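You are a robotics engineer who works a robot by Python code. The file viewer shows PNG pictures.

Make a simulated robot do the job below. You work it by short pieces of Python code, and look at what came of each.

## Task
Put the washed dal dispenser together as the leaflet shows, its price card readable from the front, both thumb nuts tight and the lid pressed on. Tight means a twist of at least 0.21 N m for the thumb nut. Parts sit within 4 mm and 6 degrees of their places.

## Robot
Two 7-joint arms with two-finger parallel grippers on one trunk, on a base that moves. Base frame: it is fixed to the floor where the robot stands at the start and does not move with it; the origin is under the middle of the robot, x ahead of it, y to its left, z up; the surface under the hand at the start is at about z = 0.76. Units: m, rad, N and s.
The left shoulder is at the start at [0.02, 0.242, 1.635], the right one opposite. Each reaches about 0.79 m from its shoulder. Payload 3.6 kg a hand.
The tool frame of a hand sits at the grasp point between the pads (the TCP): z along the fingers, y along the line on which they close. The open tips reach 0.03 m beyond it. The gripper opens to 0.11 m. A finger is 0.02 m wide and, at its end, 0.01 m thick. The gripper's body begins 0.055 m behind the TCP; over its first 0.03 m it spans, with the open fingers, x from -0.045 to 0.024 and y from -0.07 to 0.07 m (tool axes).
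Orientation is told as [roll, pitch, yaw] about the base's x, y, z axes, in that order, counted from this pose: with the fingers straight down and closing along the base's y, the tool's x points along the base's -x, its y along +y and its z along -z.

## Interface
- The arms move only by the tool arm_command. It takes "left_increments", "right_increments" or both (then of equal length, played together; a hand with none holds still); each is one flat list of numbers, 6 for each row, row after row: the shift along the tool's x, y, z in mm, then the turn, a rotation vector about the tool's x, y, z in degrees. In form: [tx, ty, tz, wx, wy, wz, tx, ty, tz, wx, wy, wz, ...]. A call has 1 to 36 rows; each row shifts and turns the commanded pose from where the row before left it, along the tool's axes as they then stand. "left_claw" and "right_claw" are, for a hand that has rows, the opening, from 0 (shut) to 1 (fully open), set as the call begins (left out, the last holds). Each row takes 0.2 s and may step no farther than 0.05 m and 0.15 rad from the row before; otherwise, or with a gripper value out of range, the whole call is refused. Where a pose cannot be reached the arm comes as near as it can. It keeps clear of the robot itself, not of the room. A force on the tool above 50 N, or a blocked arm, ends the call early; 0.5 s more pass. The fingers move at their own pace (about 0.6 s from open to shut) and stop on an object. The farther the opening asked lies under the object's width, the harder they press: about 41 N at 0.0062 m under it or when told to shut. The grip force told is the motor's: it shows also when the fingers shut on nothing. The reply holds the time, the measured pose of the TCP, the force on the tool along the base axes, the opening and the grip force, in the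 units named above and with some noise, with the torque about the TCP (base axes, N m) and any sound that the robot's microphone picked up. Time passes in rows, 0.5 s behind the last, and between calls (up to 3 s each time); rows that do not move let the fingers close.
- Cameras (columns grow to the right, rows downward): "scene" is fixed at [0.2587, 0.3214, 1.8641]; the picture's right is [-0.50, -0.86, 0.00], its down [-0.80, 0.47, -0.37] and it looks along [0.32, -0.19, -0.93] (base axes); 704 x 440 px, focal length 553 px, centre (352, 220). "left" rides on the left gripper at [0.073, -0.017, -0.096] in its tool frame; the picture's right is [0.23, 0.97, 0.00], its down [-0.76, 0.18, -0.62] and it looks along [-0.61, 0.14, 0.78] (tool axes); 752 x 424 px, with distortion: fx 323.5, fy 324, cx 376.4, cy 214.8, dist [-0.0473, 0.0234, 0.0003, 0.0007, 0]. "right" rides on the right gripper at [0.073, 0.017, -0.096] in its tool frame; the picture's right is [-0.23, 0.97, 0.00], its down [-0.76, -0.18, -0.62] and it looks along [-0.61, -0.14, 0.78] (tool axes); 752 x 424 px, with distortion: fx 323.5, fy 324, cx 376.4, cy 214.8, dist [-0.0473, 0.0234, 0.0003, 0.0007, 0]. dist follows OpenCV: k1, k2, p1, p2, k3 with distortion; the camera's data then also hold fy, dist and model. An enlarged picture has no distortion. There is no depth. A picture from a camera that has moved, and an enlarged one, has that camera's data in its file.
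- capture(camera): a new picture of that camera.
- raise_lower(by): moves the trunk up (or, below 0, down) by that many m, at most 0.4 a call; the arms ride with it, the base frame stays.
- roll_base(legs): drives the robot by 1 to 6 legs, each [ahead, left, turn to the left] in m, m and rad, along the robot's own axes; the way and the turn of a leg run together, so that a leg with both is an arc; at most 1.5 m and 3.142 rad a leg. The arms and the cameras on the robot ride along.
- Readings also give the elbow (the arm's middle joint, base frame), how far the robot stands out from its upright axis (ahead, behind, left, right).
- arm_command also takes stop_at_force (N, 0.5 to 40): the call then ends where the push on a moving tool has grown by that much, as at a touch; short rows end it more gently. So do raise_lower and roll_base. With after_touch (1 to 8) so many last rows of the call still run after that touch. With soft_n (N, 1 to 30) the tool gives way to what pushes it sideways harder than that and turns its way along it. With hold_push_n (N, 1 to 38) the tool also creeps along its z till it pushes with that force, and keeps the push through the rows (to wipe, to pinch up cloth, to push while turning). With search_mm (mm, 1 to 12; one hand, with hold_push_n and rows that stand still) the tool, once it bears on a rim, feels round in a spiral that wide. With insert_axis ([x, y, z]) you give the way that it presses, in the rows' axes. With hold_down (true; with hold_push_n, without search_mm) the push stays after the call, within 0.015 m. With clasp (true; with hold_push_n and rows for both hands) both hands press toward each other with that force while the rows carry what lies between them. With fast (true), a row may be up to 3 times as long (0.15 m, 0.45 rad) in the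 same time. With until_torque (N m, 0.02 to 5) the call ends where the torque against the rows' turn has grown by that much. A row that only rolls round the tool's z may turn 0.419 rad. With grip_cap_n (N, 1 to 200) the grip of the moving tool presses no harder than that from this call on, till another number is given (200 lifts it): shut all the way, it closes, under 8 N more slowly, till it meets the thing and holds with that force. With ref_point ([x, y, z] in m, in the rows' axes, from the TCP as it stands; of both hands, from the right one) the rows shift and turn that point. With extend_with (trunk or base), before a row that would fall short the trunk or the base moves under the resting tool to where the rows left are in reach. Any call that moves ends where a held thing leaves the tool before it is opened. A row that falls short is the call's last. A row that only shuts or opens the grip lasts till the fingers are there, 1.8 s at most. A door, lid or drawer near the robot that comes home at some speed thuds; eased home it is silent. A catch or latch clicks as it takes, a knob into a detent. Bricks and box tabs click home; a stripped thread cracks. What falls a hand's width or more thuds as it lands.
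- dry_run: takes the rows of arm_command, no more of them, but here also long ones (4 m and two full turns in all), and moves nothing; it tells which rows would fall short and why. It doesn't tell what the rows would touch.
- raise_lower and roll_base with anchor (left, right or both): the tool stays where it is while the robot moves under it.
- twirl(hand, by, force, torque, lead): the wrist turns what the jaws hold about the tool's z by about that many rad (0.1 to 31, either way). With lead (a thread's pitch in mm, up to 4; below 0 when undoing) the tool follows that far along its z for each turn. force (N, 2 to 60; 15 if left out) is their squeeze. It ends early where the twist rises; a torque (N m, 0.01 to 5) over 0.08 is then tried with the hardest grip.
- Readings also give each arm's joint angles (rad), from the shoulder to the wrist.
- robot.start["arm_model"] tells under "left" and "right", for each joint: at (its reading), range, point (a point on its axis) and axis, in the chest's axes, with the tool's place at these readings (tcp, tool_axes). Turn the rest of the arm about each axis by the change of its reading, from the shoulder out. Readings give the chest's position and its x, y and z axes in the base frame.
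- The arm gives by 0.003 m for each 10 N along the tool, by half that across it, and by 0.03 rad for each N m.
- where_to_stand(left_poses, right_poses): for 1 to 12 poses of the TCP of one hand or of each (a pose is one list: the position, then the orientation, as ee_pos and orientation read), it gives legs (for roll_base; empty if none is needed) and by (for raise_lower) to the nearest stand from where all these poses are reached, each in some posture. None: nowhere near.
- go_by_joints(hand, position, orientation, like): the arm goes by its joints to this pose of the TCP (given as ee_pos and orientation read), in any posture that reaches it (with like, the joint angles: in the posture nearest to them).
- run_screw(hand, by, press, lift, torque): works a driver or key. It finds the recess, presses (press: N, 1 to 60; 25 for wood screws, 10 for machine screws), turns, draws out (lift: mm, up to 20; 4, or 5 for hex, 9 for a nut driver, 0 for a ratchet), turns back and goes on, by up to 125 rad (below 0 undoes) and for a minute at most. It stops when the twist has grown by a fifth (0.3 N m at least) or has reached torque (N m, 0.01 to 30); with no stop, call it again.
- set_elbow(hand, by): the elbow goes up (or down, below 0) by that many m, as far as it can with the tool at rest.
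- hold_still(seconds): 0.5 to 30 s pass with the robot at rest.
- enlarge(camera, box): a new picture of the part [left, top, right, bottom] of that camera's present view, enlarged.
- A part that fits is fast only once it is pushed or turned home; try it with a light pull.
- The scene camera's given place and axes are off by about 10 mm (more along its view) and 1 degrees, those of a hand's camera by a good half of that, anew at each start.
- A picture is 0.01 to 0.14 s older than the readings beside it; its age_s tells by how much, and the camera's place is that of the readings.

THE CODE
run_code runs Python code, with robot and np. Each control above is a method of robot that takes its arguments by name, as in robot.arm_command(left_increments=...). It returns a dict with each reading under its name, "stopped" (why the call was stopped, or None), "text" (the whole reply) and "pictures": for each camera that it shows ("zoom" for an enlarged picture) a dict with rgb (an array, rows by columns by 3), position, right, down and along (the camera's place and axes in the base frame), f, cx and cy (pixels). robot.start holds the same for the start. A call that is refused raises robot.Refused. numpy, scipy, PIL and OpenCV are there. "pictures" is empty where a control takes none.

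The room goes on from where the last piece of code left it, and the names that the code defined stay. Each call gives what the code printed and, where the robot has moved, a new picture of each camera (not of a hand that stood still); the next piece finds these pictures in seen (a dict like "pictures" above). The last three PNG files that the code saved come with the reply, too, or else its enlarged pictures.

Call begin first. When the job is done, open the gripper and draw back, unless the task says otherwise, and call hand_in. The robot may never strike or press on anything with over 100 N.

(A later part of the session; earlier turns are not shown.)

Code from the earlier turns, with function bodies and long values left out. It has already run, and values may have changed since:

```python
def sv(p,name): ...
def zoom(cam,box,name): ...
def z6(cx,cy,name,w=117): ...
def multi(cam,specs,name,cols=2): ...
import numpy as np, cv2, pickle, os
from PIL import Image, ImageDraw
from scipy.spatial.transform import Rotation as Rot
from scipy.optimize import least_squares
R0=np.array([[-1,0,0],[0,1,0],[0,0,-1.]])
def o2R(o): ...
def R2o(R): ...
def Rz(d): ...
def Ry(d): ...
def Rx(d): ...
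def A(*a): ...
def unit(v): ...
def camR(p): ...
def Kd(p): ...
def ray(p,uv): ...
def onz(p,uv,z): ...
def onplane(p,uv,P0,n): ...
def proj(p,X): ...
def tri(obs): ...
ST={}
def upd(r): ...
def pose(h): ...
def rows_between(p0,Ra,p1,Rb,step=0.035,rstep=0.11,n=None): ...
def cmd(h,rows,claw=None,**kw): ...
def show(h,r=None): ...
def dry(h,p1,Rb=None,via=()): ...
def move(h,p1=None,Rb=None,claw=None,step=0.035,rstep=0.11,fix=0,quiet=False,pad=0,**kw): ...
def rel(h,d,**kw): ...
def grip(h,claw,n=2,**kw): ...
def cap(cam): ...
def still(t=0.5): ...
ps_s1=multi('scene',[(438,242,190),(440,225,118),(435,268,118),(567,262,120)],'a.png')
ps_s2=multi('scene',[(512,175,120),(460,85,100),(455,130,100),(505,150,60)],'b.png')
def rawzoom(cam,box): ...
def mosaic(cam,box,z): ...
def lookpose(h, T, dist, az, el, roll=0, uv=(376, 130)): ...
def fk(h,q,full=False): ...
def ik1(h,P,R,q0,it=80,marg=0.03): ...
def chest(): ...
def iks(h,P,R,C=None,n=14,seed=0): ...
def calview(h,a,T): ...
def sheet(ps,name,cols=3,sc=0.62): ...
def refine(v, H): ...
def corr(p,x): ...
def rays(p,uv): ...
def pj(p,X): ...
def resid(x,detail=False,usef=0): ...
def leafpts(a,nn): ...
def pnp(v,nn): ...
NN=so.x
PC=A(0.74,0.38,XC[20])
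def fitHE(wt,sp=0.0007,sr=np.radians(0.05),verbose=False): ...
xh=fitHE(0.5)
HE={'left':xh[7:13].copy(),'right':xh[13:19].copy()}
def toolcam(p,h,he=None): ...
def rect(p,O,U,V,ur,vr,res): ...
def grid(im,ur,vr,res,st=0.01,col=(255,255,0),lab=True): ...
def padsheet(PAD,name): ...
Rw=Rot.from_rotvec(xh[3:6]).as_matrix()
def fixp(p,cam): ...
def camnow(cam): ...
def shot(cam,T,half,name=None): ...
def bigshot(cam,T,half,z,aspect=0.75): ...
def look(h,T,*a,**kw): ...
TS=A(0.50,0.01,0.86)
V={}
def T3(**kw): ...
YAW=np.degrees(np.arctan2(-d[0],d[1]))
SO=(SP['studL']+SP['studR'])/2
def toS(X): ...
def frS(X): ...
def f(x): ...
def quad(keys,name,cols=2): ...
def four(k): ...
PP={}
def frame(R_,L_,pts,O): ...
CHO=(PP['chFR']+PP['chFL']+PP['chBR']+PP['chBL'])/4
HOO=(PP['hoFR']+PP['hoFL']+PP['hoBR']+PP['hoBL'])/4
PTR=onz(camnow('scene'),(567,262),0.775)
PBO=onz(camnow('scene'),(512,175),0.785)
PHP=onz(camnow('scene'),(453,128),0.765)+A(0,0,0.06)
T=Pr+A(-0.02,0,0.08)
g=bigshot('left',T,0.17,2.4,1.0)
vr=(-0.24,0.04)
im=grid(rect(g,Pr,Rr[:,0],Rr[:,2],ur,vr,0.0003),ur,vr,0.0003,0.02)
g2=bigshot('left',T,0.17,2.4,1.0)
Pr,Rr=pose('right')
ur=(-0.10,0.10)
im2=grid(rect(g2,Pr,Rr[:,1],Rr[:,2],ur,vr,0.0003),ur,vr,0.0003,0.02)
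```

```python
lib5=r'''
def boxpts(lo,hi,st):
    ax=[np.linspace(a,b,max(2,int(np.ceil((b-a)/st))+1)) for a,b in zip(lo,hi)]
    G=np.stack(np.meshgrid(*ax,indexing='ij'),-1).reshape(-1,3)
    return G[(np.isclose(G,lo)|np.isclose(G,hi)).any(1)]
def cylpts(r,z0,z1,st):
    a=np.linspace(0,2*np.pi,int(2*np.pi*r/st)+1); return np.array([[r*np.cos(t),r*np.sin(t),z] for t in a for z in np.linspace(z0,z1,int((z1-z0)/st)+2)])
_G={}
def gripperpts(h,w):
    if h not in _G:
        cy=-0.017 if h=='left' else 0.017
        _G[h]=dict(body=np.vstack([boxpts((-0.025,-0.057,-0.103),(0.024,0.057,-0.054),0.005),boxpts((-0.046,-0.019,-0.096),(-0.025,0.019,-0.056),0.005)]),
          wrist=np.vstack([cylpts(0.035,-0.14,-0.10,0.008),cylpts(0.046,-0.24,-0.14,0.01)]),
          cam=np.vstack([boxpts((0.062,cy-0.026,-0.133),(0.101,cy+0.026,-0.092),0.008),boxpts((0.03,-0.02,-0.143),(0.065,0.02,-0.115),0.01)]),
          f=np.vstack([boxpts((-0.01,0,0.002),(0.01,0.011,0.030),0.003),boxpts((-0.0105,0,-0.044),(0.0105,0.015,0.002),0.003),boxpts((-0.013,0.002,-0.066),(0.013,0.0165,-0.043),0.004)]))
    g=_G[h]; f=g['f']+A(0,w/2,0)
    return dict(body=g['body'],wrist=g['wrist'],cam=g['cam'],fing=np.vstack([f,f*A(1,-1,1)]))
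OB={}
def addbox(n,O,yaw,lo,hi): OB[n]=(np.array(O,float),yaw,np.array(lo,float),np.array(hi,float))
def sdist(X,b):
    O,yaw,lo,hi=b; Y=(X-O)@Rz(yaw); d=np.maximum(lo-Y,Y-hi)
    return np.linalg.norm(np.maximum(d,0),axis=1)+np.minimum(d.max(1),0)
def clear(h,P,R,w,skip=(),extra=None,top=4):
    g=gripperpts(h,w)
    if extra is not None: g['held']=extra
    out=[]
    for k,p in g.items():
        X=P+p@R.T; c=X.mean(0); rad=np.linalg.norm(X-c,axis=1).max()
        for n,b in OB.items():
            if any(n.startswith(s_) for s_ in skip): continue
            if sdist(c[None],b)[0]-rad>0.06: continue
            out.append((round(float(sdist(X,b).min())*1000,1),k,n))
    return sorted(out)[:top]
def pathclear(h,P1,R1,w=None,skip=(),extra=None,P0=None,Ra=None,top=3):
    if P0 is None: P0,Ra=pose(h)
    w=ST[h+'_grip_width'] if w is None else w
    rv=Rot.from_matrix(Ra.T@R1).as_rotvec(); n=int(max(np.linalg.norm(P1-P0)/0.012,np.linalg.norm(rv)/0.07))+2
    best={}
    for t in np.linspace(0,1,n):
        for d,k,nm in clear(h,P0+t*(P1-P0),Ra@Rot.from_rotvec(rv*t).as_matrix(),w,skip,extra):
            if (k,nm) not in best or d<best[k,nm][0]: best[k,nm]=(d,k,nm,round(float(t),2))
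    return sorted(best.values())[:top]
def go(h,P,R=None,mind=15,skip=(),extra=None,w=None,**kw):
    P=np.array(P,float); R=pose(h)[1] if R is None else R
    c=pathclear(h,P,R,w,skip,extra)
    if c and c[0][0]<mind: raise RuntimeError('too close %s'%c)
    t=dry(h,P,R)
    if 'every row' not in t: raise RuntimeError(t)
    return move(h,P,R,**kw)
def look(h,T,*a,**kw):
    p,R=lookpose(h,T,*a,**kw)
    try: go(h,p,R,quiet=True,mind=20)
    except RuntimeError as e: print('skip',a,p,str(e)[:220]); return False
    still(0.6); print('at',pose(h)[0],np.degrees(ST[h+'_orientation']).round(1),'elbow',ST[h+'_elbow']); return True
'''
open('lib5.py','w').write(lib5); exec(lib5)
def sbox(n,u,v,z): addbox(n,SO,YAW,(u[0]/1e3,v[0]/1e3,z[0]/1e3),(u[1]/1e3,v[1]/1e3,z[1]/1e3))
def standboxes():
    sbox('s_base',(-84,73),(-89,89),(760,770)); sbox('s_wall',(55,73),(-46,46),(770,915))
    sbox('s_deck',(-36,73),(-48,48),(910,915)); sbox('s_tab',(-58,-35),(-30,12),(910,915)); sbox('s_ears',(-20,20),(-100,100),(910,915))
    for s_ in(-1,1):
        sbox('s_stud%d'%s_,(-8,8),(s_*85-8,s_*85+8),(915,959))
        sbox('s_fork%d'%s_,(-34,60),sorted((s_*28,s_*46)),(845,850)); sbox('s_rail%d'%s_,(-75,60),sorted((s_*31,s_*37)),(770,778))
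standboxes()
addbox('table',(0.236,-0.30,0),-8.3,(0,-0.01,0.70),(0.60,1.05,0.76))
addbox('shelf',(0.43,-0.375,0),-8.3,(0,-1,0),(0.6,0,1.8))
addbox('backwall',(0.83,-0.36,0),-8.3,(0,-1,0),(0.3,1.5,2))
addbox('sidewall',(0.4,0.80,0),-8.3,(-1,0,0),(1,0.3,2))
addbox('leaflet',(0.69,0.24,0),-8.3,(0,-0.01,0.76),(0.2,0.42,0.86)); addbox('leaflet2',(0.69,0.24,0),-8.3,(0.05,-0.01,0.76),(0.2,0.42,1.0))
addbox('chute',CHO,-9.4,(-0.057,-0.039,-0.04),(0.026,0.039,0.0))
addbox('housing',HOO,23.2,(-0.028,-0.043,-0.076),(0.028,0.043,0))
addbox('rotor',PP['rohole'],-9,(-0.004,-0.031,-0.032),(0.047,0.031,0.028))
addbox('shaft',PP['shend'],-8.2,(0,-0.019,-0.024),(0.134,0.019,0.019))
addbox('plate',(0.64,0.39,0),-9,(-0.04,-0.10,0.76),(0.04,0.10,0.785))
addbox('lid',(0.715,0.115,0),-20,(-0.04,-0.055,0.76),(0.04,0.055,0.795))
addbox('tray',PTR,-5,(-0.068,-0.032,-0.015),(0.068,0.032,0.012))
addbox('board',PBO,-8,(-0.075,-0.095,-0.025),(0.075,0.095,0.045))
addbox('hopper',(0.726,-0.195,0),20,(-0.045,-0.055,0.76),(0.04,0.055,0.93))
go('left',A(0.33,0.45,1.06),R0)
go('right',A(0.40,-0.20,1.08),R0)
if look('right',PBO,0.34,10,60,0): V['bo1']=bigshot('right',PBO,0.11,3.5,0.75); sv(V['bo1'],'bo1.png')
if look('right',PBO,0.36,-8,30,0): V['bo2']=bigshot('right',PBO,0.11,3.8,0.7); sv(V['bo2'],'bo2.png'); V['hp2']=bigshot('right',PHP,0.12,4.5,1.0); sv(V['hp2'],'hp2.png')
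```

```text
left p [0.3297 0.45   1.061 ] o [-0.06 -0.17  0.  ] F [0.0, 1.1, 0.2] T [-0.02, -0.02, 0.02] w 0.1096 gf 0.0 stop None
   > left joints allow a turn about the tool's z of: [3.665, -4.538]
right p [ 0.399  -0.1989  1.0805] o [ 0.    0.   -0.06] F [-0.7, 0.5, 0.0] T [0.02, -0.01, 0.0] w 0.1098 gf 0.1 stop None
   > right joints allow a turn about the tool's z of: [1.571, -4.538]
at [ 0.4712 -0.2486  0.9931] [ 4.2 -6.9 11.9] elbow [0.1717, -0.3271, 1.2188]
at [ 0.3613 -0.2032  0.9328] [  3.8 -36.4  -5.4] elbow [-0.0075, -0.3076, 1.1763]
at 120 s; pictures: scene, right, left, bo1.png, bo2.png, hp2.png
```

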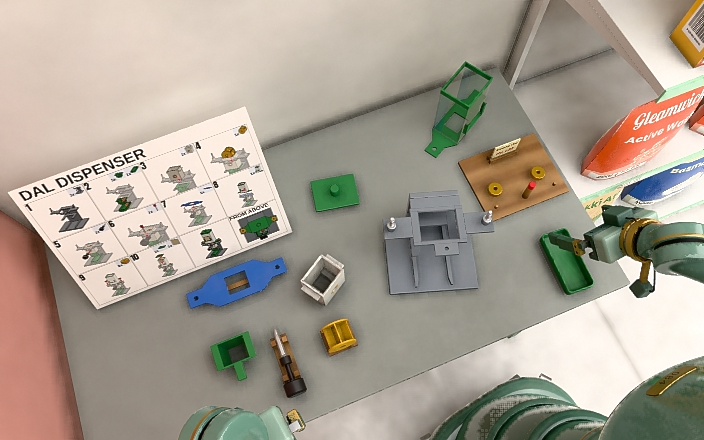

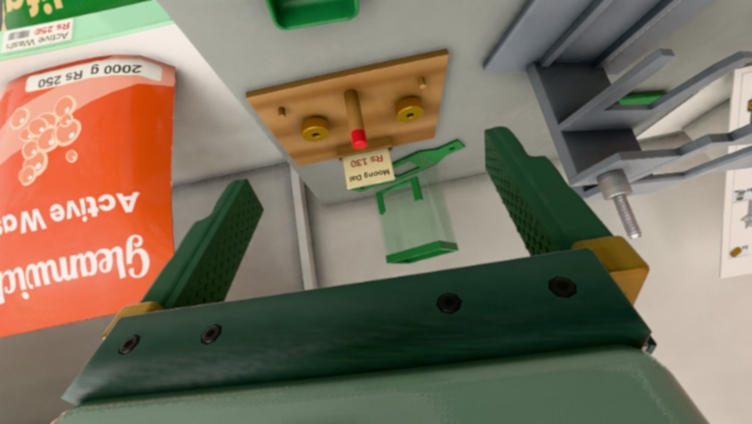

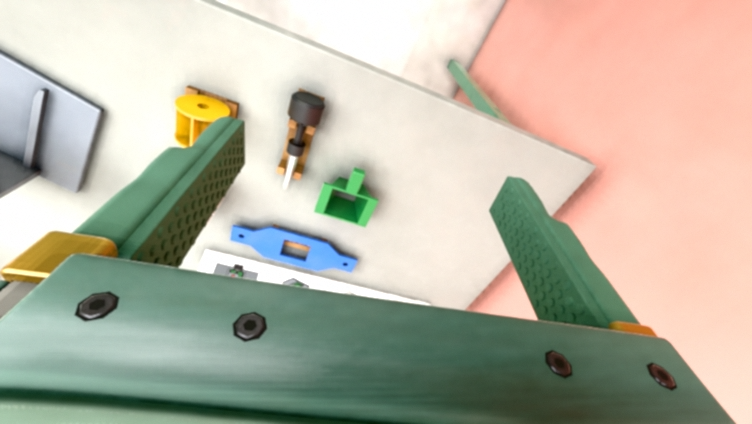

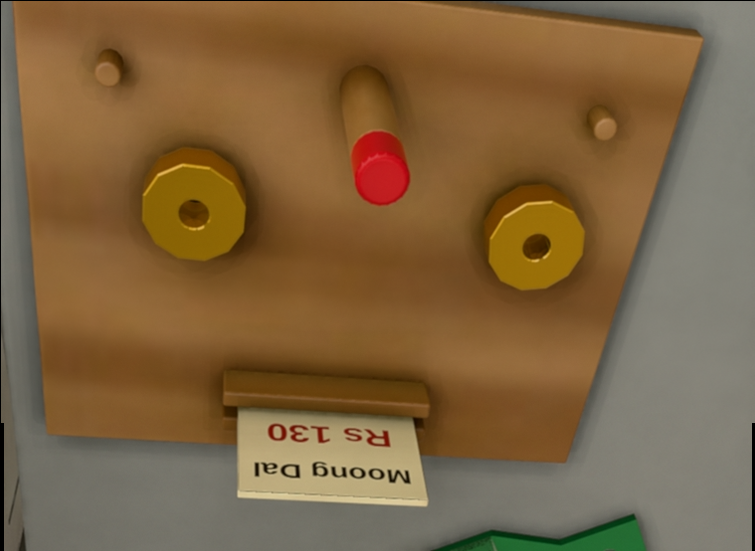

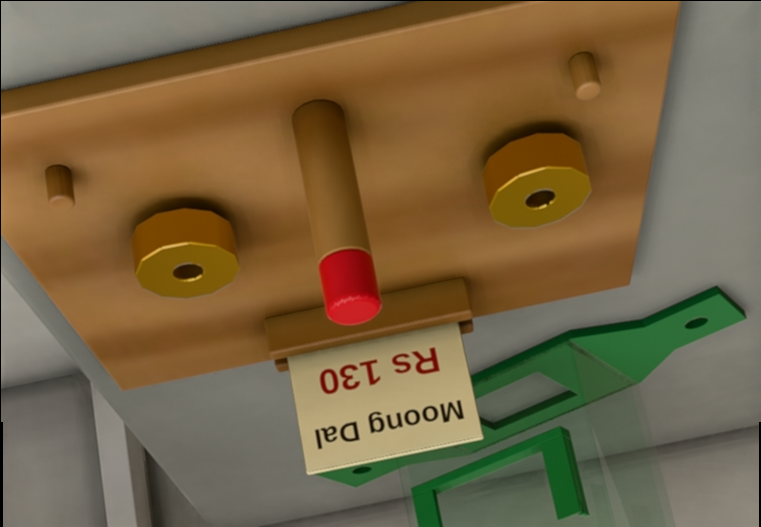

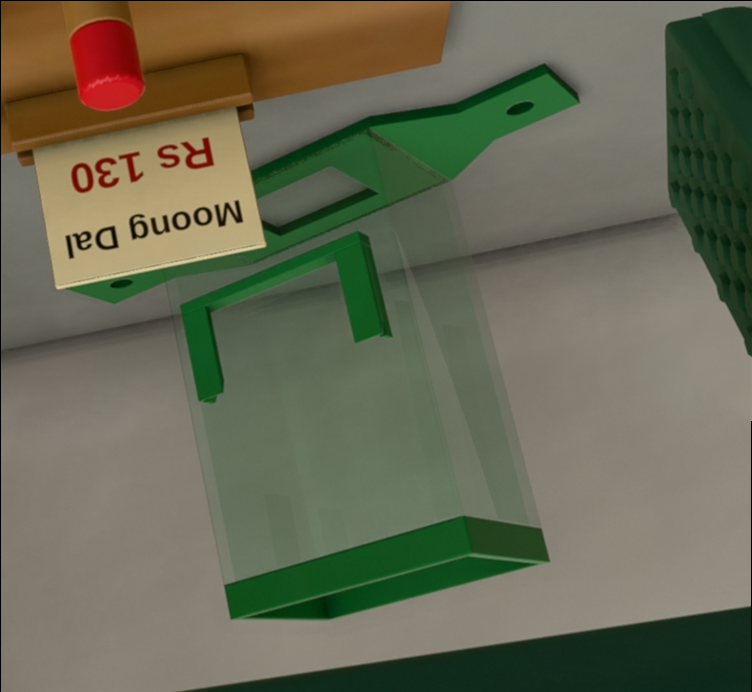

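```python
if look('right',PTR,0.33,-8,55,0): V['tr1']=bigshot('right',PTR,0.10,3.5,1.0)
if look('right',PTR,0.33,55,40,0): V['tr2']=bigshot('right',PTR,0.11,3.3,0.7)
if look('right',TS,0.38,30,35,0): V['sR']=bigshot('right',TS,0.135,3.6,0.95); sv(V['sR'],'sR.png')
if look('right',PHP,0.38,15,45,0): V['hp1']=bigshot('right',PHP,0.13,4,1.0); sv(V['hp1'],'hp1.png')
def side(keys,name):
    H=max(V[k]['rgb'].shape[0] for k in keys); ims=[np.pad(V[k]['rgb'],((0,H-V[k]['rgb'].shape[0]),(0,0),(0,0))) for k in keys]
    print([ (k,V[k]['rgb'].shape[1]) for k in keys]); Image.fromarray(np.hstack(ims)).save(name)
side([k for k in('tr1','tr2') if k in V],'a.png')
```

```text
at [ 0.2439 -0.1998  0.9632] [  4.4 -12.   -5.6] elbow [-0.0635, -0.315, 1.1891]
at [ 0.2658 -0.3259  0.9346] [  3.8 -27.   56.7] elbow [0.0112, -0.48, 1.2765]
at [ 0.3318 -0.0952  1.0337] [  3.4 -31.7  32.9] elbow [0.0172, -0.3256, 1.1807]
at [ 0.5665 -0.2417  1.0273] [  4.4 -21.5  17.5] elbow [0.2234, -0.3116, 1.2516]
[('tr1', 758), ('tr2', 753)]
at 131 s; pictures: scene, right, sR.png, hp1.png, a.png
```

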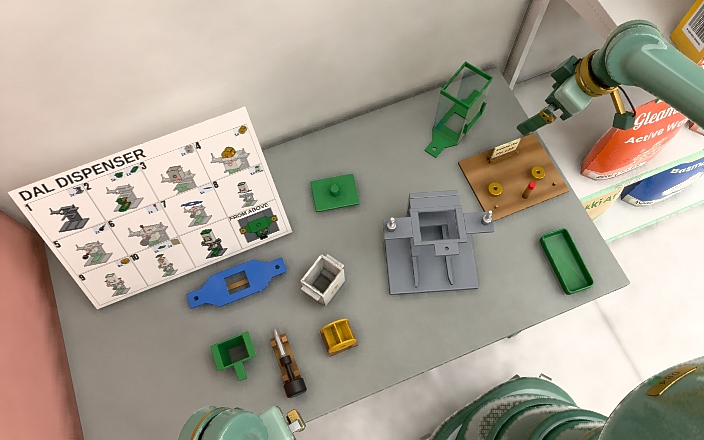

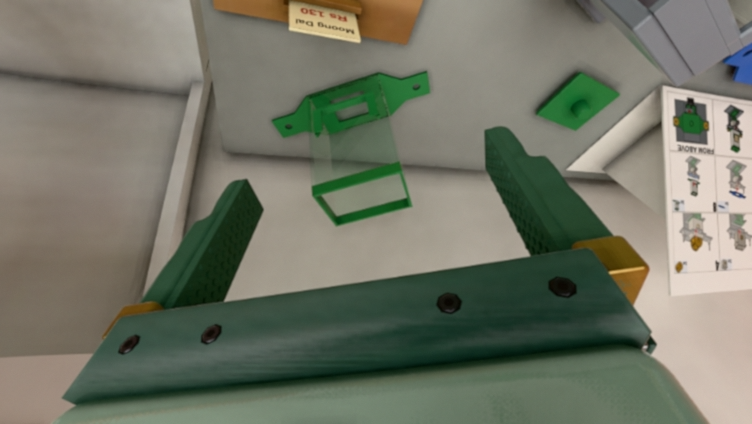

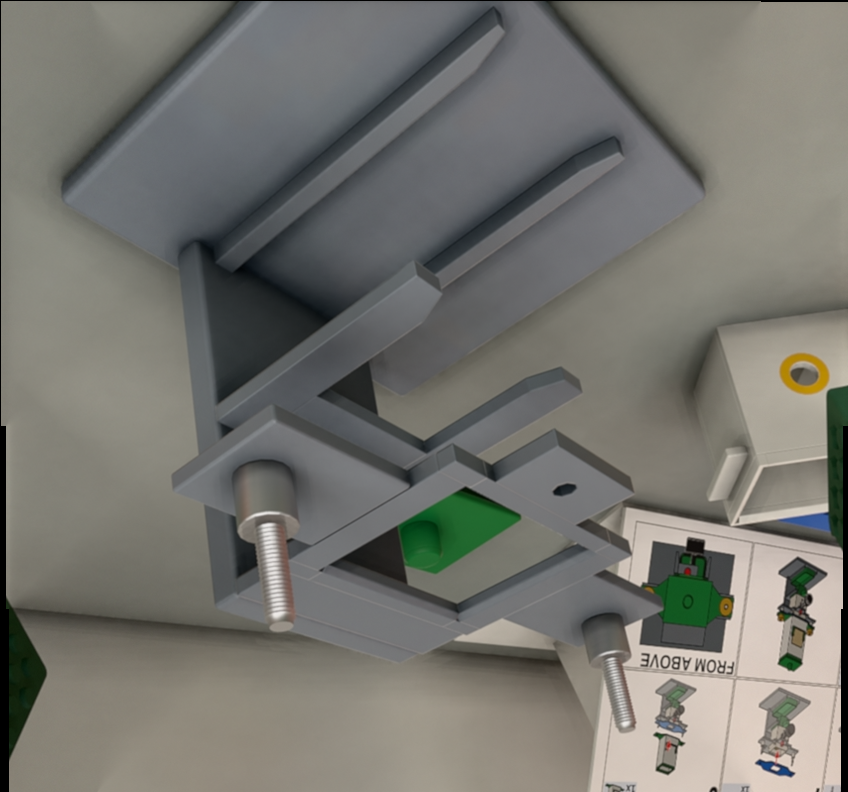

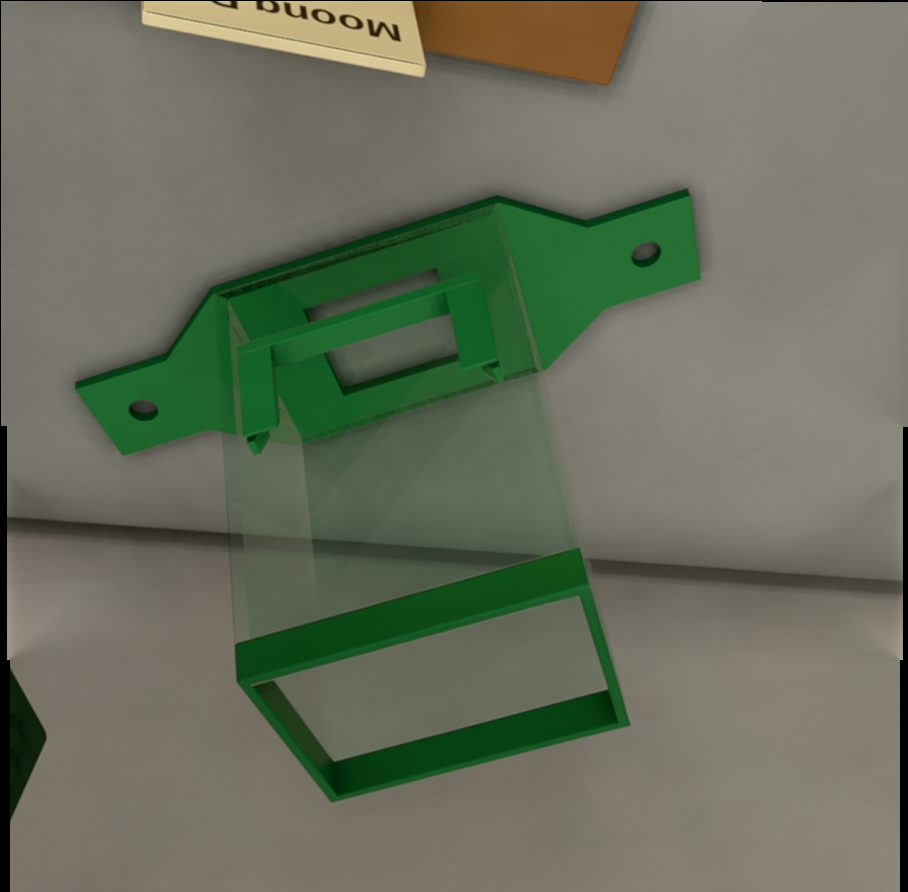

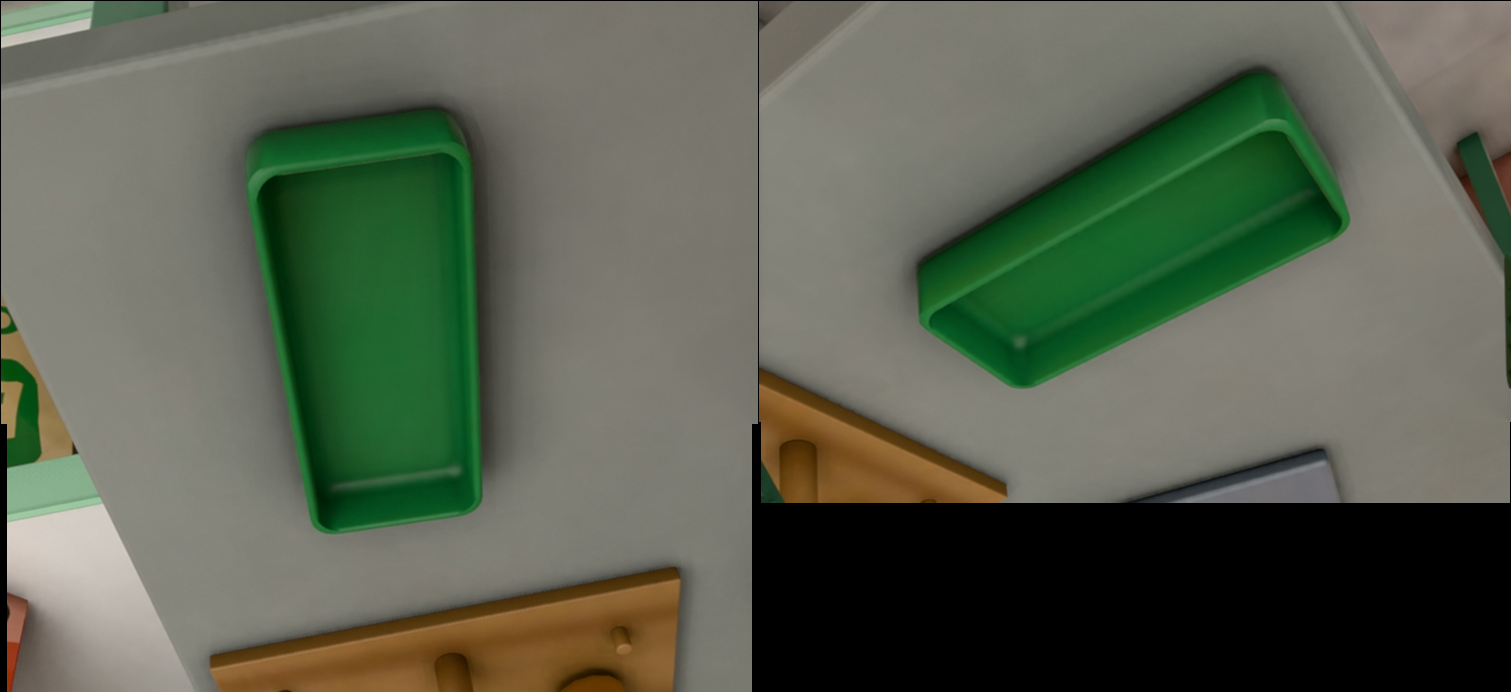

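```python
for k,p in (('S1',ps_s1[1]),('S2',ps_s1[2]),('S3',ps_s1[3]),('bo0',ps_s2[0]),('hp0',ps_s2[1]),('hq0',ps_s2[2])): V[k]=fixp(p,'scene')
CL=dict(
 studL=dict(sL=(733,662),sF=(717,821),sT=(900,767),S1=(67,185),sR=(627,727)),
 studR=dict(sL=(196,731),sF=(146,707),sT=(103,588),S1=(653,145),sR=(281,625)),
 pin=dict(sL=(336,480),sF=(446,579),sT=(531,381),S1=(392,360),sR=(565,489)),
 earL=dict(sL=(776,451),sF=(809,675),sT=(958,599),S1=(22,302),sR=(662,608)),
 earR=dict(sL=(161,586),sF=(119,532),sT=(112,402),S1=(677,256),sR=(273,420)),
 tabL=dict(sL=(378,432),sF=(533,580),sT=(640,350),S1=(325,402),sR=(633,495)),
 tabR=dict(sL=(250,467),sF=(366,548),sT=(445,304),S1=(465,392),sR=(555,444)),
 forkL=dict(sL=(574,276),sF=(680,402),sT=(739,381),sR=(581,389)),
 forkR=dict(sL=(308,361),sF=(357,333),sT=(404,303),sR=(419,276)),
 fbR=dict(sF=(408,431),sT=(433,516),sR=(317,397)),
 fbL=dict(sL=(600,429),sF=(579,467),sT=(619,559)),
 railL=dict(sF=(735,57),sT=(736,150),S2=(240,330),sR=(620,154)),
 railR=dict(sL=(306,87),sT=(498,90),S2=(453,315),sR=(501,28)),
 frL=dict(sL=(546,455),sF=(651,627),sT=(770,484),S1=(199,341),sR=(630,557)),
 frR=dict(sL=(249,528),sF=(300,555),sT=(348,387),S1=(514,318),sR=(454,462)),
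 chFR=dict(ch0=(410,246),ch1=(317,192),ch2=(325,231),ch3=(431,207)),
 chFL=dict(ch0=(174,339),ch1=(717,282),ch2=(651,303),ch3=(527,404)),
 chBR=dict(ch0=(358,96),ch1=(229,359),ch2=(258,295),ch3=(221,238)),
 chBL=dict(ch0=(126,188),ch2=(548,354)),
 chFRlow=dict(ch1=(320,179),ch2=(326,217),ch3=(431,193)),
 chbotR=dict(ch1=(409,91),ch2=(425,97),ch3=(443,139)),
 chiFR=dict(ch0=(365,253),ch1=(382,222),ch2=(372,250),ch3=(435,246)),
 hoFR=dict(ho0=(413,164),ho1=(261,311),ho2=(289,321),ho3=(300,232),sR=(761,465)),
 hoFL=dict(ho0=(267,351),ho1=(491,269),ho2=(479,329),ho3=(537,375)),
 hoBR=dict(ho0=(256,56),ho3=(254,369),sR=(731,522)),
 hoBL=dict(ho0=(112,242),ho1=(613,409)),
 hobR=dict(ho0=(420,238),ho1=(357,78),ho3=(409,89),sR=(719,328)),
 hobL=dict(ho0=(286,416),ho3=(610,231)),
 horing=dict(ho0=(349,299),ho1=(425,147),ho3=(479,218),sR=(804,373)),
 rohole=dict(ro0=(289,284),ro1=(476,209),ro2=(502,223),ro3=(476,245)),
 rovF=dict(ro0=(280,259),ro1=(441,318),ro2=(475,366),ro3=(443,324)),
 rovB=dict(ro0=(234,133),ro3=(277,372)),
 shtip=dict(sh0=(220,62),sh1=(408,400),sh2=(418,302),sh3=(210,313)),
 shend=dict(sh2=(506,130),sh0=(338,405),sh1=(538,22)),
 nutL=dict(bo0=(255,298),bo1=(537,246),bo2=(540,198)),
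 nutR=dict(bo0=(506,203),bo1=(194,214),bo2=(188,271)),
 pintop=dict(bo0=(471,275),bo1=(382,180),bo2=(354,308)),
 cardL=dict(bo0=(256,64),bo1=(427,500),bo2=(483,437),hp2=(265,244),hp1=(426,66)),
 cardR=dict(bo0=(404,9),bo1=(238,491),bo2=(306,472),hp2=(56,286),hp1=(142,13)),
 pegL=dict(bo0=(261,400),bo1=(605,127),bo2=(588,90)),
 pegR=dict(bo0=(602,266),bo1=(108,73),bo2=(61,201)),
 boBL=dict(bo0=(36,147),bo1=(567,462),bo2=(630,285),hp2=(440,62),hp1=(609,85)),
 hpHL=dict(hq0=(207,352),hp1=(646,254),hp2=(520,108),sT=(360,829)),
 hpHR=dict(hp1=(143,410),hp2=(121,284)),
 hpEF=dict(hq0=(219,415),hp1=(689,196),hp2=(545,72),sT=(365,795)),
 hpEB=dict(hq0=(137,363),hp1=(700,279),hp2=(579,101),sT=(406,838)),
 hpFL=dict(hp0=(413,376),hp1=(589,585),hp2=(469,553)),
 hpFR=dict(hp0=(586,168),hp1=(237,682),hp2=(231,618)),
 hpBL=dict(hp0=(214,256),hp1=(630,725),hp2=(549,562)),
 hpBR=dict(hp0=(391,53),hp1=(332,801),hp2=(329,618)),
)
def gkey(k): return (V[k]['cam'],)+tuple(np.round(V[k]['raw']['position'],3))
names=list(CL); groups=sorted({gkey(k) for c in CL.values() for k in c if V[k]['cam']!='scene'})
X0=np.array([T3(**CL[n])[0] for n in names]); cams=['left','right','scene']
def vcorr(k,x):
    d=x[6*cams.index(V[k]['cam']):][:6].copy()
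    if V[k]['cam']!='scene': d=d+x[18+6*groups.index(gkey(k)):][:6]
    return d
def f(x,det=False):
    X=X0+x[18+6*len(groups):].reshape(-1,3); out=[]
    for k in {k for c in CL.values() for k in c}.__class__(sorted({k for c in CL.values() for k in c})):
        idx=[i for i,n in enumerate(names) if k in CL[n]]
        e=pj(corr(V[k],vcorr(k,x)),X[idx])-np.array([CL[names[i]][k] for i in idx])
        if det: print(k,np.abs(e).max().round(1),[names[i] for i,ee in zip(idx,e) if np.abs(ee).max()>2.2])
        out.append(e.ravel()/1.2)
    pr=np.r_[[.3e-3,.3e-3,.6e-3],np.radians([.04,.04,.05])]
    out+=[x[0:6]/pr,x[6:12]/pr,x[12:18]/np.r_[[4e-3]*3,np.radians([.2]*3)],(x[18:18+6*len(groups)].reshape(-1,6)/np.r_[[.4e-3]*3,np.radians([.06]*3)]).ravel()]
    return np.concatenate(out)
so=least_squares(f,np.zeros(18+6*len(groups)+3*len(names)),x_scale=0.001,loss='soft_l1',max_nfev=12)
x=so.x; f(x,True); print(len(groups),np.sqrt((so.fun**2).mean()))
print(np.c_[x[:18+6*len(groups)].reshape(-1,6)[:,:3]*1000,np.degrees(x[:18+6*len(groups)].reshape(-1,6)[:,3:])].round(2))
XB=dict(zip(names,X0+x[18+6*len(groups):].reshape(-1,3)))
for n in names: print(n,XB[n])
```

```text
ro3 0.7 []
bo2 0.8 []
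ho1 1.1 []
bo1 1.6 []
S2 0.8 []
ch0 1.6 []
sh3 0.8 []
ho2 1.6 []
ro0 3.0 ['rovF']
ch2 2.9 ['chiFR']
bo0 3.5 ['boBL']
hp0 1.1 []
hp2 3.2 ['hpFL', 'hpBR']
sh0 3.6 ['shtip', 'shend']
ch1 2.6 ['chFR']
ro1 0.3 []
sT 1.7 []
sL 3.8 ['forkL']
hq0 1.5 []
sR 3.1 ['tabL', 'forkL', 'frL', 'hoBR']
sF 2.9 ['tabR']
ro2 1.1 []
S1 1.3 []
ho0 2.4 ['hoFR']
sh2 1.7 []
sh1 0.4 []
hp1 1.1 []
ho3 3.5 ['hoFL']
ch3 2.0 []
10 0.7332344732617896
[[-0.15  0.09 -0.78 -0.01 -0.04  0.01]
 [ 0.21 -0.09 -0.5   0.01  0.02  0.01]
 [ 0.6  -2.49  1.79 -0.15 -0.01 -0.09]
 [-0.32 -0.06 -0.08  0.03 -0.11  0.01]
 [ 0.07  0.33  0.08 -0.05  0.01  0.01]
 [ 0.21  0.09 -0.59 -0.02  0.01  0.04]
 [-0.49 -0.07  0.01  0.06 -0.05 -0.06]
 [-0.16  0.28  0.02 -0.03 -0.06  0.06]
 [ 0.25 -0.41  0.1  -0.    0.06 -0.05]
 [ 0.27 -0.65 -0.36  0.08  0.03  0.01]
 [-0.09  0.13 -0.51 -0.03 -0.    0.  ]
 [ 0.13  0.4   0.3  -0.05  0.01 -0.01]
 [ 0.03 -0.26  0.19  0.04  0.01  0.01]]
studL [0.5456 0.0928 0.959 ]
studR [ 0.468  -0.0597  0.9589]
pin [0.4615 0.0293 0.916 ]
earL [0.5347 0.1138 0.9148]
earR [ 0.4448 -0.0633  0.9148]
tabL [0.4608 0.0531 0.9152]
tabR [0.4422 0.0158 0.915 ]
forkL [0.4976 0.0726 0.8491]
forkR [ 0.4559 -0.0085  0.8503]
fbR [ 0.5161 -0.0201  0.8506]
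fbL [0.5419 0.0308 0.8502]
railL [0.4568 0.0825 0.7768]
railR [0.4243 0.0187 0.7775]
frL [0.4965 0.0751 0.915 ]
frR [ 0.4537 -0.0099  0.9152]
chFR [0.4945 0.416  0.8001]
chFL [0.5063 0.4906 0.7996]
chBR [0.5438 0.4089 0.8   ]
chBL [0.5555 0.484  0.7992]
chFRlow [0.4949 0.4161 0.7965]
chbotR [0.5049 0.4349 0.7607]
chiFR [0.4998 0.4284 0.8004]
hoFR [0.5448 0.1967 0.8364]
hoFL [0.5199 0.2563 0.8354]
hoBR [0.5943 0.2178 0.8359]
hoBL [0.5679 0.2779 0.8363]
hobR [0.5448 0.1964 0.761 ]
hobL [0.5191 0.2565 0.761 ]
horing [0.5321 0.2263 0.7922]
rohole [0.4279 0.2689 0.7918]
rovF [0.4316 0.2687 0.819 ]
rovB [0.4673 0.2625 0.8193]
shtip [0.5275 0.3653 0.783 ]
shend [0.3953 0.3839 0.7833]
nutL [ 0.5484 -0.1769  0.7833]
nutR [ 0.5325 -0.2783  0.7831]
pintop [ 0.506  -0.2275  0.8238]
cardL [ 0.6123 -0.2138  0.8236]
cardR [ 0.6036 -0.2728  0.8232]
pegL [ 0.5162 -0.1584  0.7765]
pegR [ 0.4952 -0.2966  0.776 ]
boBL [ 0.6473 -0.1534  0.7671]
hpHL [ 0.7034 -0.1288  0.7633]
hpHR [ 0.765  -0.2891  0.7639]
hpEF [ 0.6834 -0.1199  0.7624]
hpEB [ 0.7124 -0.1084  0.7627]
hpFL [ 0.6869 -0.1793  0.909 ]
hpFR [ 0.7192 -0.2629  0.9089]
hpBL [ 0.7503 -0.1547  0.9087]
hpBR [ 0.7822 -0.2383  0.9086]
at 131 s; pictures: none, as the robot has not moved
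```

```python
for k in V:
    if V[k]['cam']=='scene' or gkey(k) in groups: V[k]=corr(V[k],vcorr(k,x))
for i,c in enumerate(cams): HE[c]=HE[c]+x[6*i:6*i+6]
d=(XB['studL']-XB['studR'])+(XB['earL']-XB['earR']); YAW=np.degrees(np.arctan2(-d[0],d[1])); SO=(XB['studL']+XB['studR'])/2; SO[2]=0; standboxes()
print(YAW,SO)
for n in names[:15]: print(n,(toS(XB[n])*1000).round(1))
U_=Rz(YAW)[:,0];V_=Rz(YAW)[:,1];Z_=A(0,0,1)
def plan(p,z,ur,vr,res=0.0002,O=None,yaw=None,st=0.01,gain=1):
    O=SO if O is None else O; R=Rz(YAW if yaw is None else yaw)
    im=rect(p,A(O[0],O[1],z),R[:,1],R[:,0],vr,ur,res)
    return grid(np.clip(im.astype(float)*gain,0,255).astype(np.uint8),vr,ur,res,st)
def hs(ims,name):
    H=max(i.shape[0] for i in ims); Image.fromarray(np.hstack([np.pad(i,((0,H-i.shape[0]),(0,4),(0,0))) for i in ims])).save(name)
hs([plan(V['sT'],0.915,(0.075,-0.065),(0.055,-0.055),0.00016),plan(V['S1'],0.915,(0.075,-0.065),(0.055,-0.055),0.00016)],'a.png')
hs([plan(V['sF'],0.850,(0.075,-0.045),(0.055,-0.055),0.00022),plan(V['sF'],0.7772,(0.075,-0.09),(0.055,-0.055),0.00022),plan(V['sL'],0.7772,(0.075,-0.09),(0.055,-0.055),0.00022)],'b.png')
hs([plan(V[k],0.785,(0.085,-0.085),(0.05,-0.05),0.00022,O=PTR,yaw=-5,gain=1.4) for k in('tr1','tr2','S3')],'c.png')
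```

```text
-26.946519953392183 [0.5068 0.0165 0.    ]
studL [  0.1  85.6 959. ]
studR [ -0.1 -85.6 958.9]
pin [-46.2  -9.1 916. ]
earL [-19.2  99.4 914.8]
earR [-19.1 -99.2 914.8]
tabL [-57.5  11.8 915.2]
tabR [-57.3 -29.9 915. ]
forkL [-33.6  45.8 849.1]
forkR [-34.  -45.4 850.3]
fbR [ 24.9 -28.4 850.6]
fbL [ 24.9  28.6 850.2]
railL [-74.5  36.1 776.8]
railR [-74.5 -35.5 777.5]
frL [-35.7  47.6 915. ]
frR [-35.3 -47.6 915.2]
at 131 s; pictures: a.png, b.png, c.png
```

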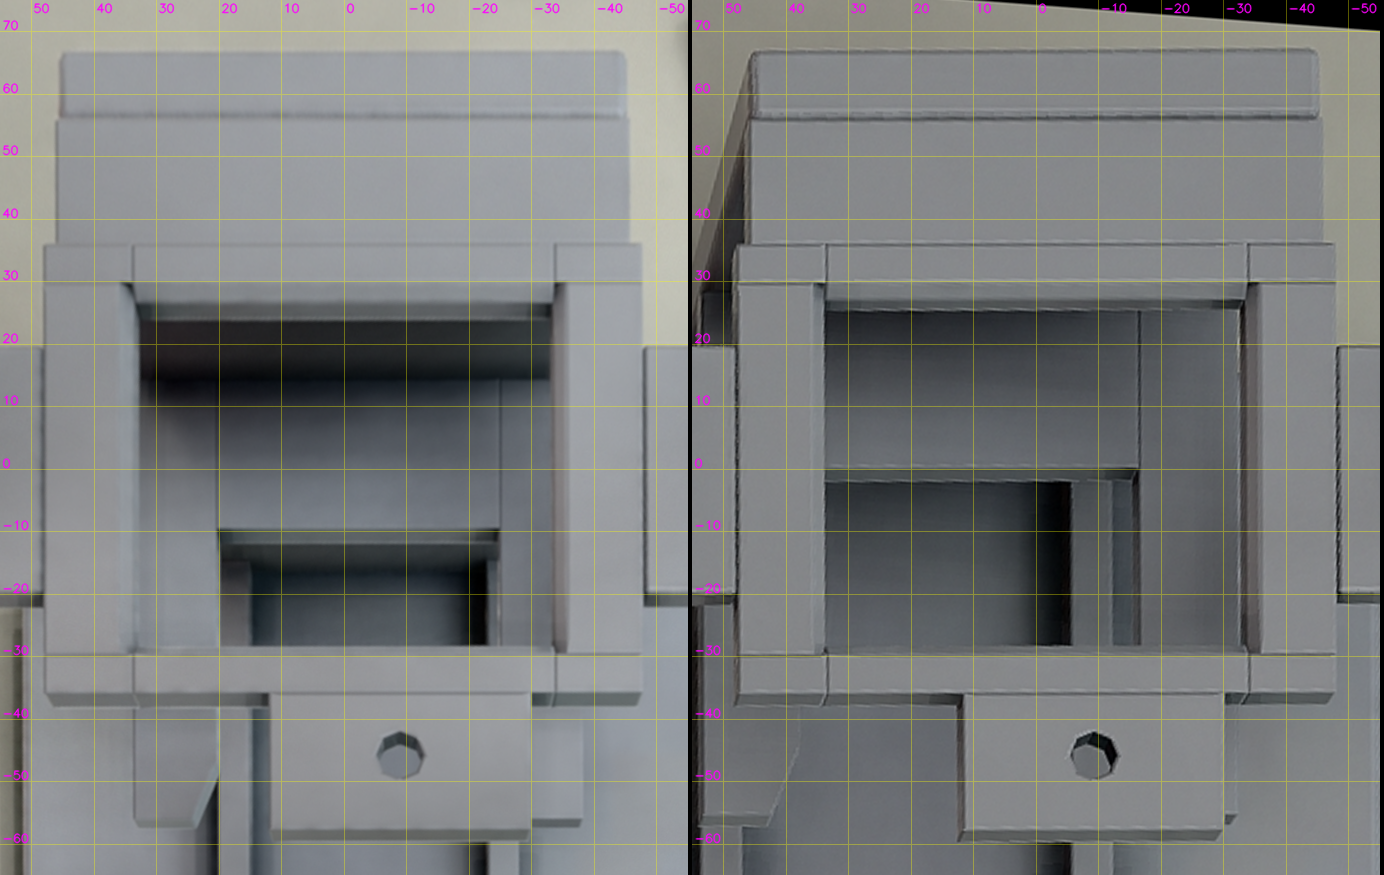

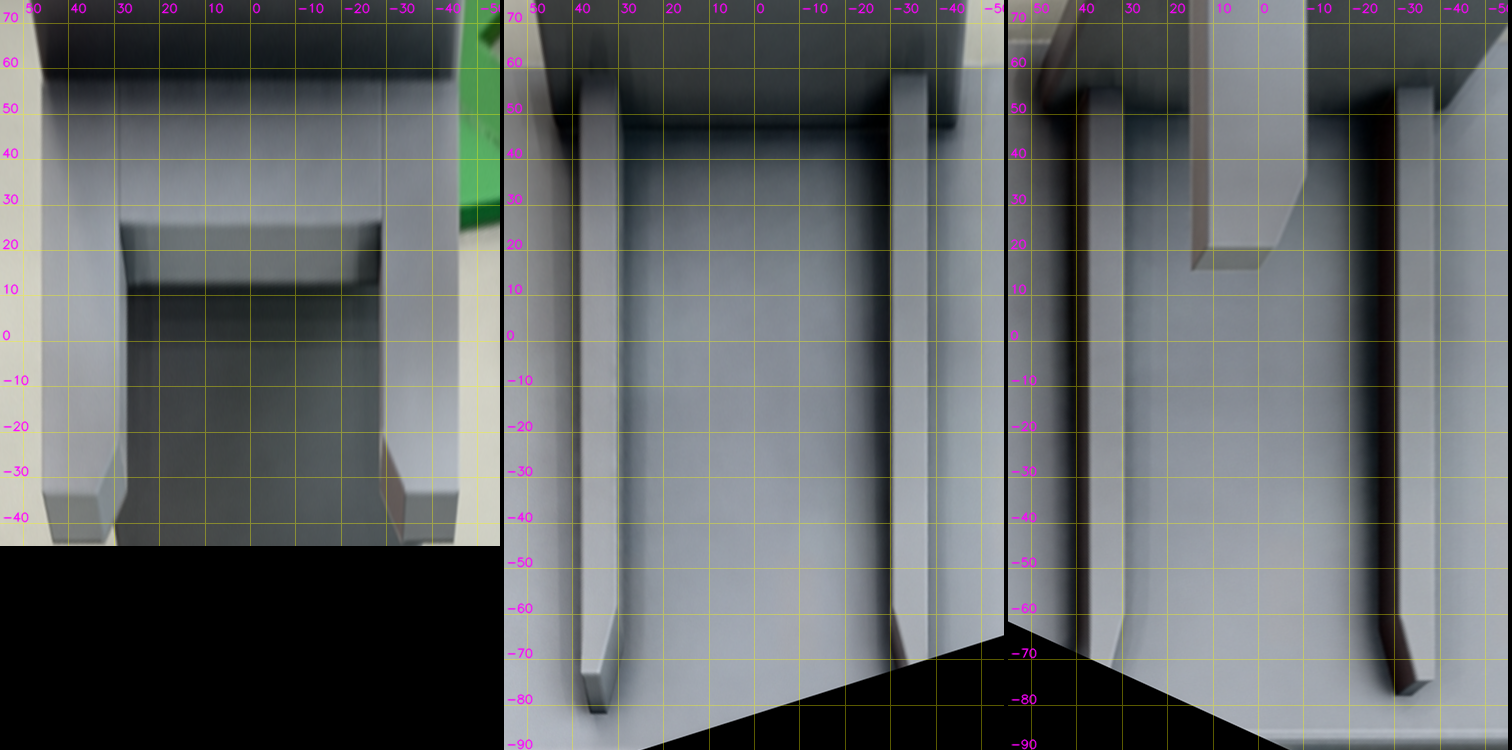

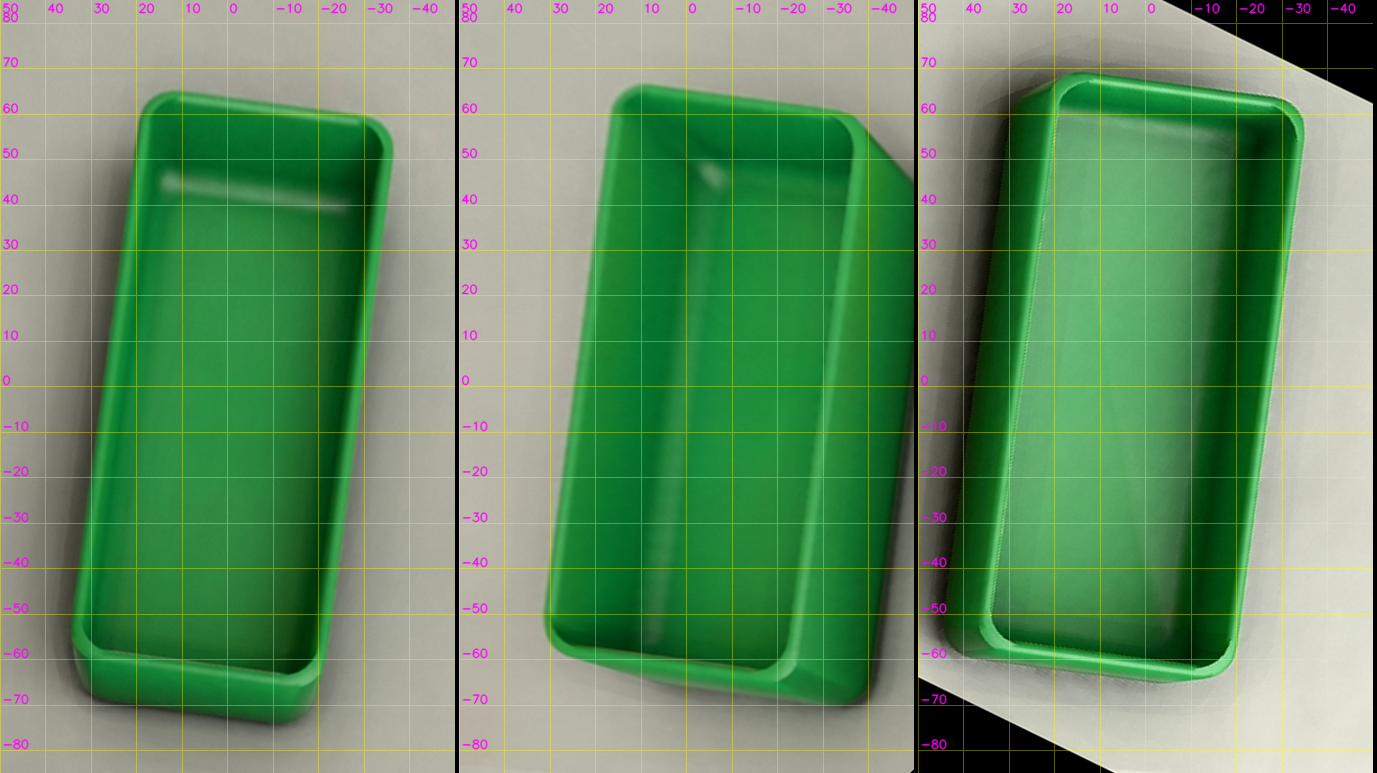

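```python
n_=Rw@unit([NN[0],NN[1],1]); P0_=PC+xh[:3]
e1=unit(np.cross(n_,A(0,0,1))); e1=e1 if e1[1]<0 else -e1; e2=np.cross(e1,n_); e2=e2 if e2[2]<0 else -e2
cs=camnow('scene')
def panel(px,half,res):
    c=onplane(cs,px,P0_,n_); p=shot('scene',c,half*1.3)
    return rect(p,c,e1,e2,(-half,half),(-half*0.9,half*0.9),res)
hs([panel((258,226),0.045,0.00012),panel((212,243),0.045,0.00012)],'a.png')
hs([panel((150,234),0.045,0.00012),panel((232,158),0.045,0.00012)],'b.png')
```

```text
at 131 s; pictures: a.png, b.png
```

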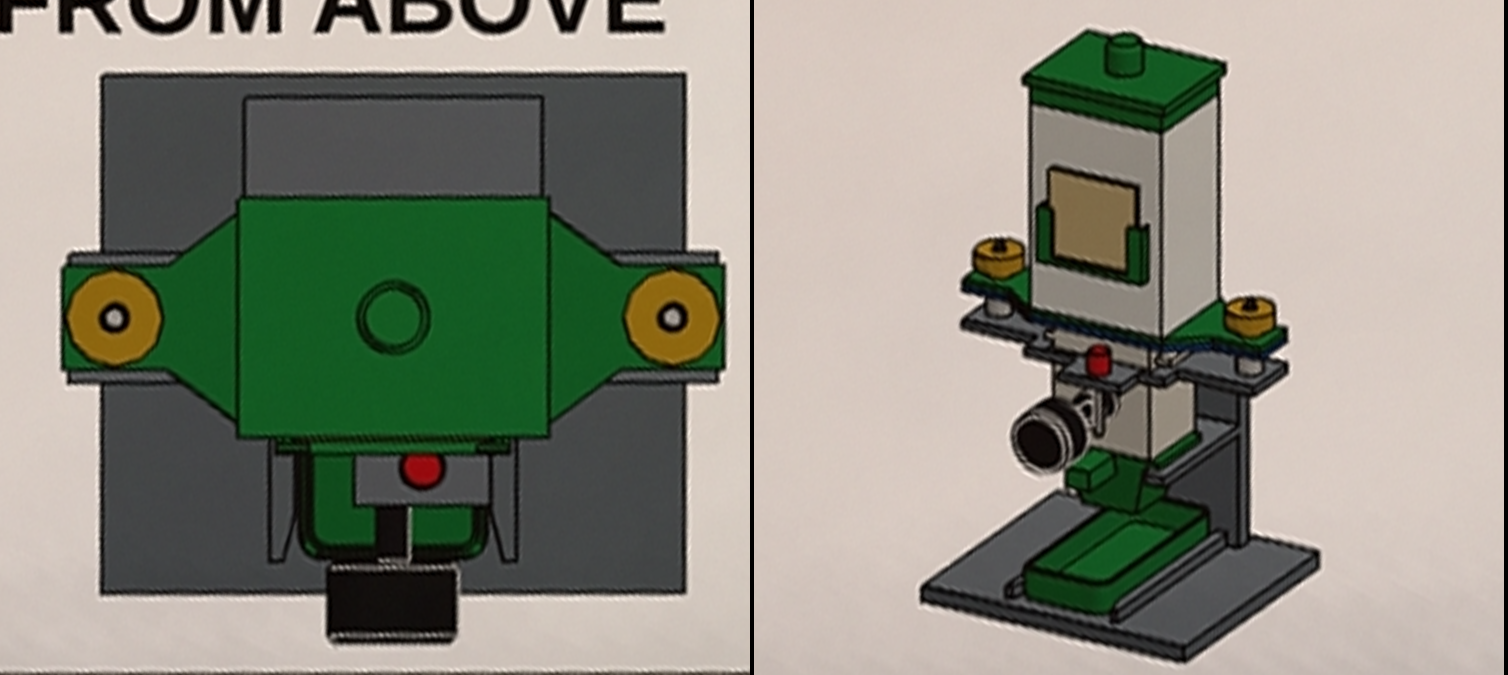

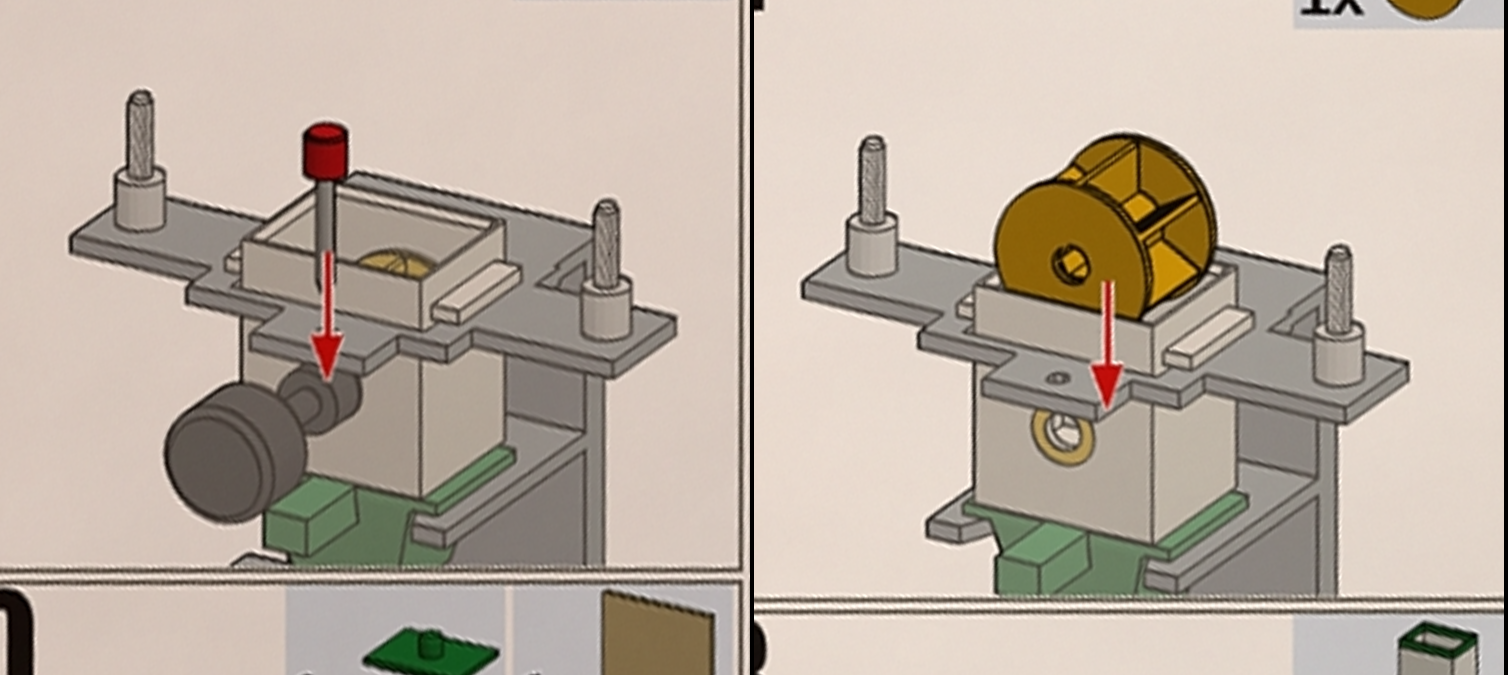

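```python
OB.pop('tray'); TRO=PTR+Rz(-5)@A(0.0023,0,0); TRO[2]=0.7825; TRY=-12.2
addbox('tray',TRO,TRY,(-0.0645,-0.028,-0.0225),(0.0645,0.028,0))
HPO=(XB['hpFL']+XB['hpFR']+XB['hpBL']+XB['hpBR'])/4; d=XB['hpHL']-XB['hpHR']; HPY=np.degrees(np.arctan2(-d[0],d[1])); print(HPO,HPY,(XB['hpHL']+XB['hpHR'])/2)
addbox('hopper',HPO,HPY,(-0.042,-0.046,-0.149),(0.035,0.046,0))
go('right',A(0.36,-0.26,1.10),Ry(-25)@R0)
go('left',A(0.36,0.47,1.08),Rz(-9.4)@Ry(-45)@R0)
r=upd(robot.raise_lower(by=-0.16)); print(r['text'])
```

```text
[ 0.7346 -0.2088  0.9088] 21.021133851777773 [ 0.7342 -0.209   0.7636]
right p [ 0.36   -0.2608  1.1007] o [  0.06 -25.38  -0.34] F [-0.2, -0.3, -0.2] T [-0.01, -0.01, 0.02] w 0.1098 gf 0.0 stop None
   > right joints allow a turn about the tool's z of: [1.222, -4.712]
left p [0.3595 0.4687 1.0781] o [  0.23 -45.09  -9.34] F [0.6, -0.4, 0.2] T [-0.01, -0.02, -0.01] w 0.1096 gf 0.0 stop None
   > left joints allow a turn about the tool's z of: [4.887, -5.236]
time_s: 137.1
left_ee_pos: [0.3598, 0.4689, 0.9804]
left_orientation: [0.004, -0.787, -0.163]
left_force: [1.5, -0.4, 0.2]
left_torque: [0.0, -0.01, -0.03]
left_grip_width: 0.1096
left_grasp_force: 0.0
left_joint angles: [-0.424, 0.618, 0.347, 1.796, 1.236, -0.894, -0.208]
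left_elbow: [-0.0533, 0.429, 1.1558]
right_ee_pos: [0.3601, -0.2604, 1.0009]
right_orientation: [0.003, -0.44, -0.006]
right_force: [0.7, 0.2, -0.6]
right_torque: [0.01, 0.0, 0.02]
right_grip_width: 0.1098
right_grasp_force: 0.1
right_joint angles: [-0.115, 0.407, -0.195, 2.173, 0.791, -1.824, 0.96]
right_elbow: [0.0178, -0.3616, 1.1022]
the left forearm leant on something, up to 36 N
trunk travel left (down, up): [-0.504, 0.26]
robot x, y, heading: [-0.0011, -0.0005, -0.003]
stands out: [0.397, 0.286, 0.546, 0.427]
chest position: [0.0097, -0.0003, 1.3918]
chest axes: [[0.9996, 0.0, -0.0266], [0.0, 1.0, 0.0003], [0.0266, -0.0003, 0.9996]]
stops so far: 1
stopped: the arm was blocked (left forearm on something outside, left, 1.10 m up); the commanded pose is now the measured one
at 137 s; pictures: scene, right, left
```

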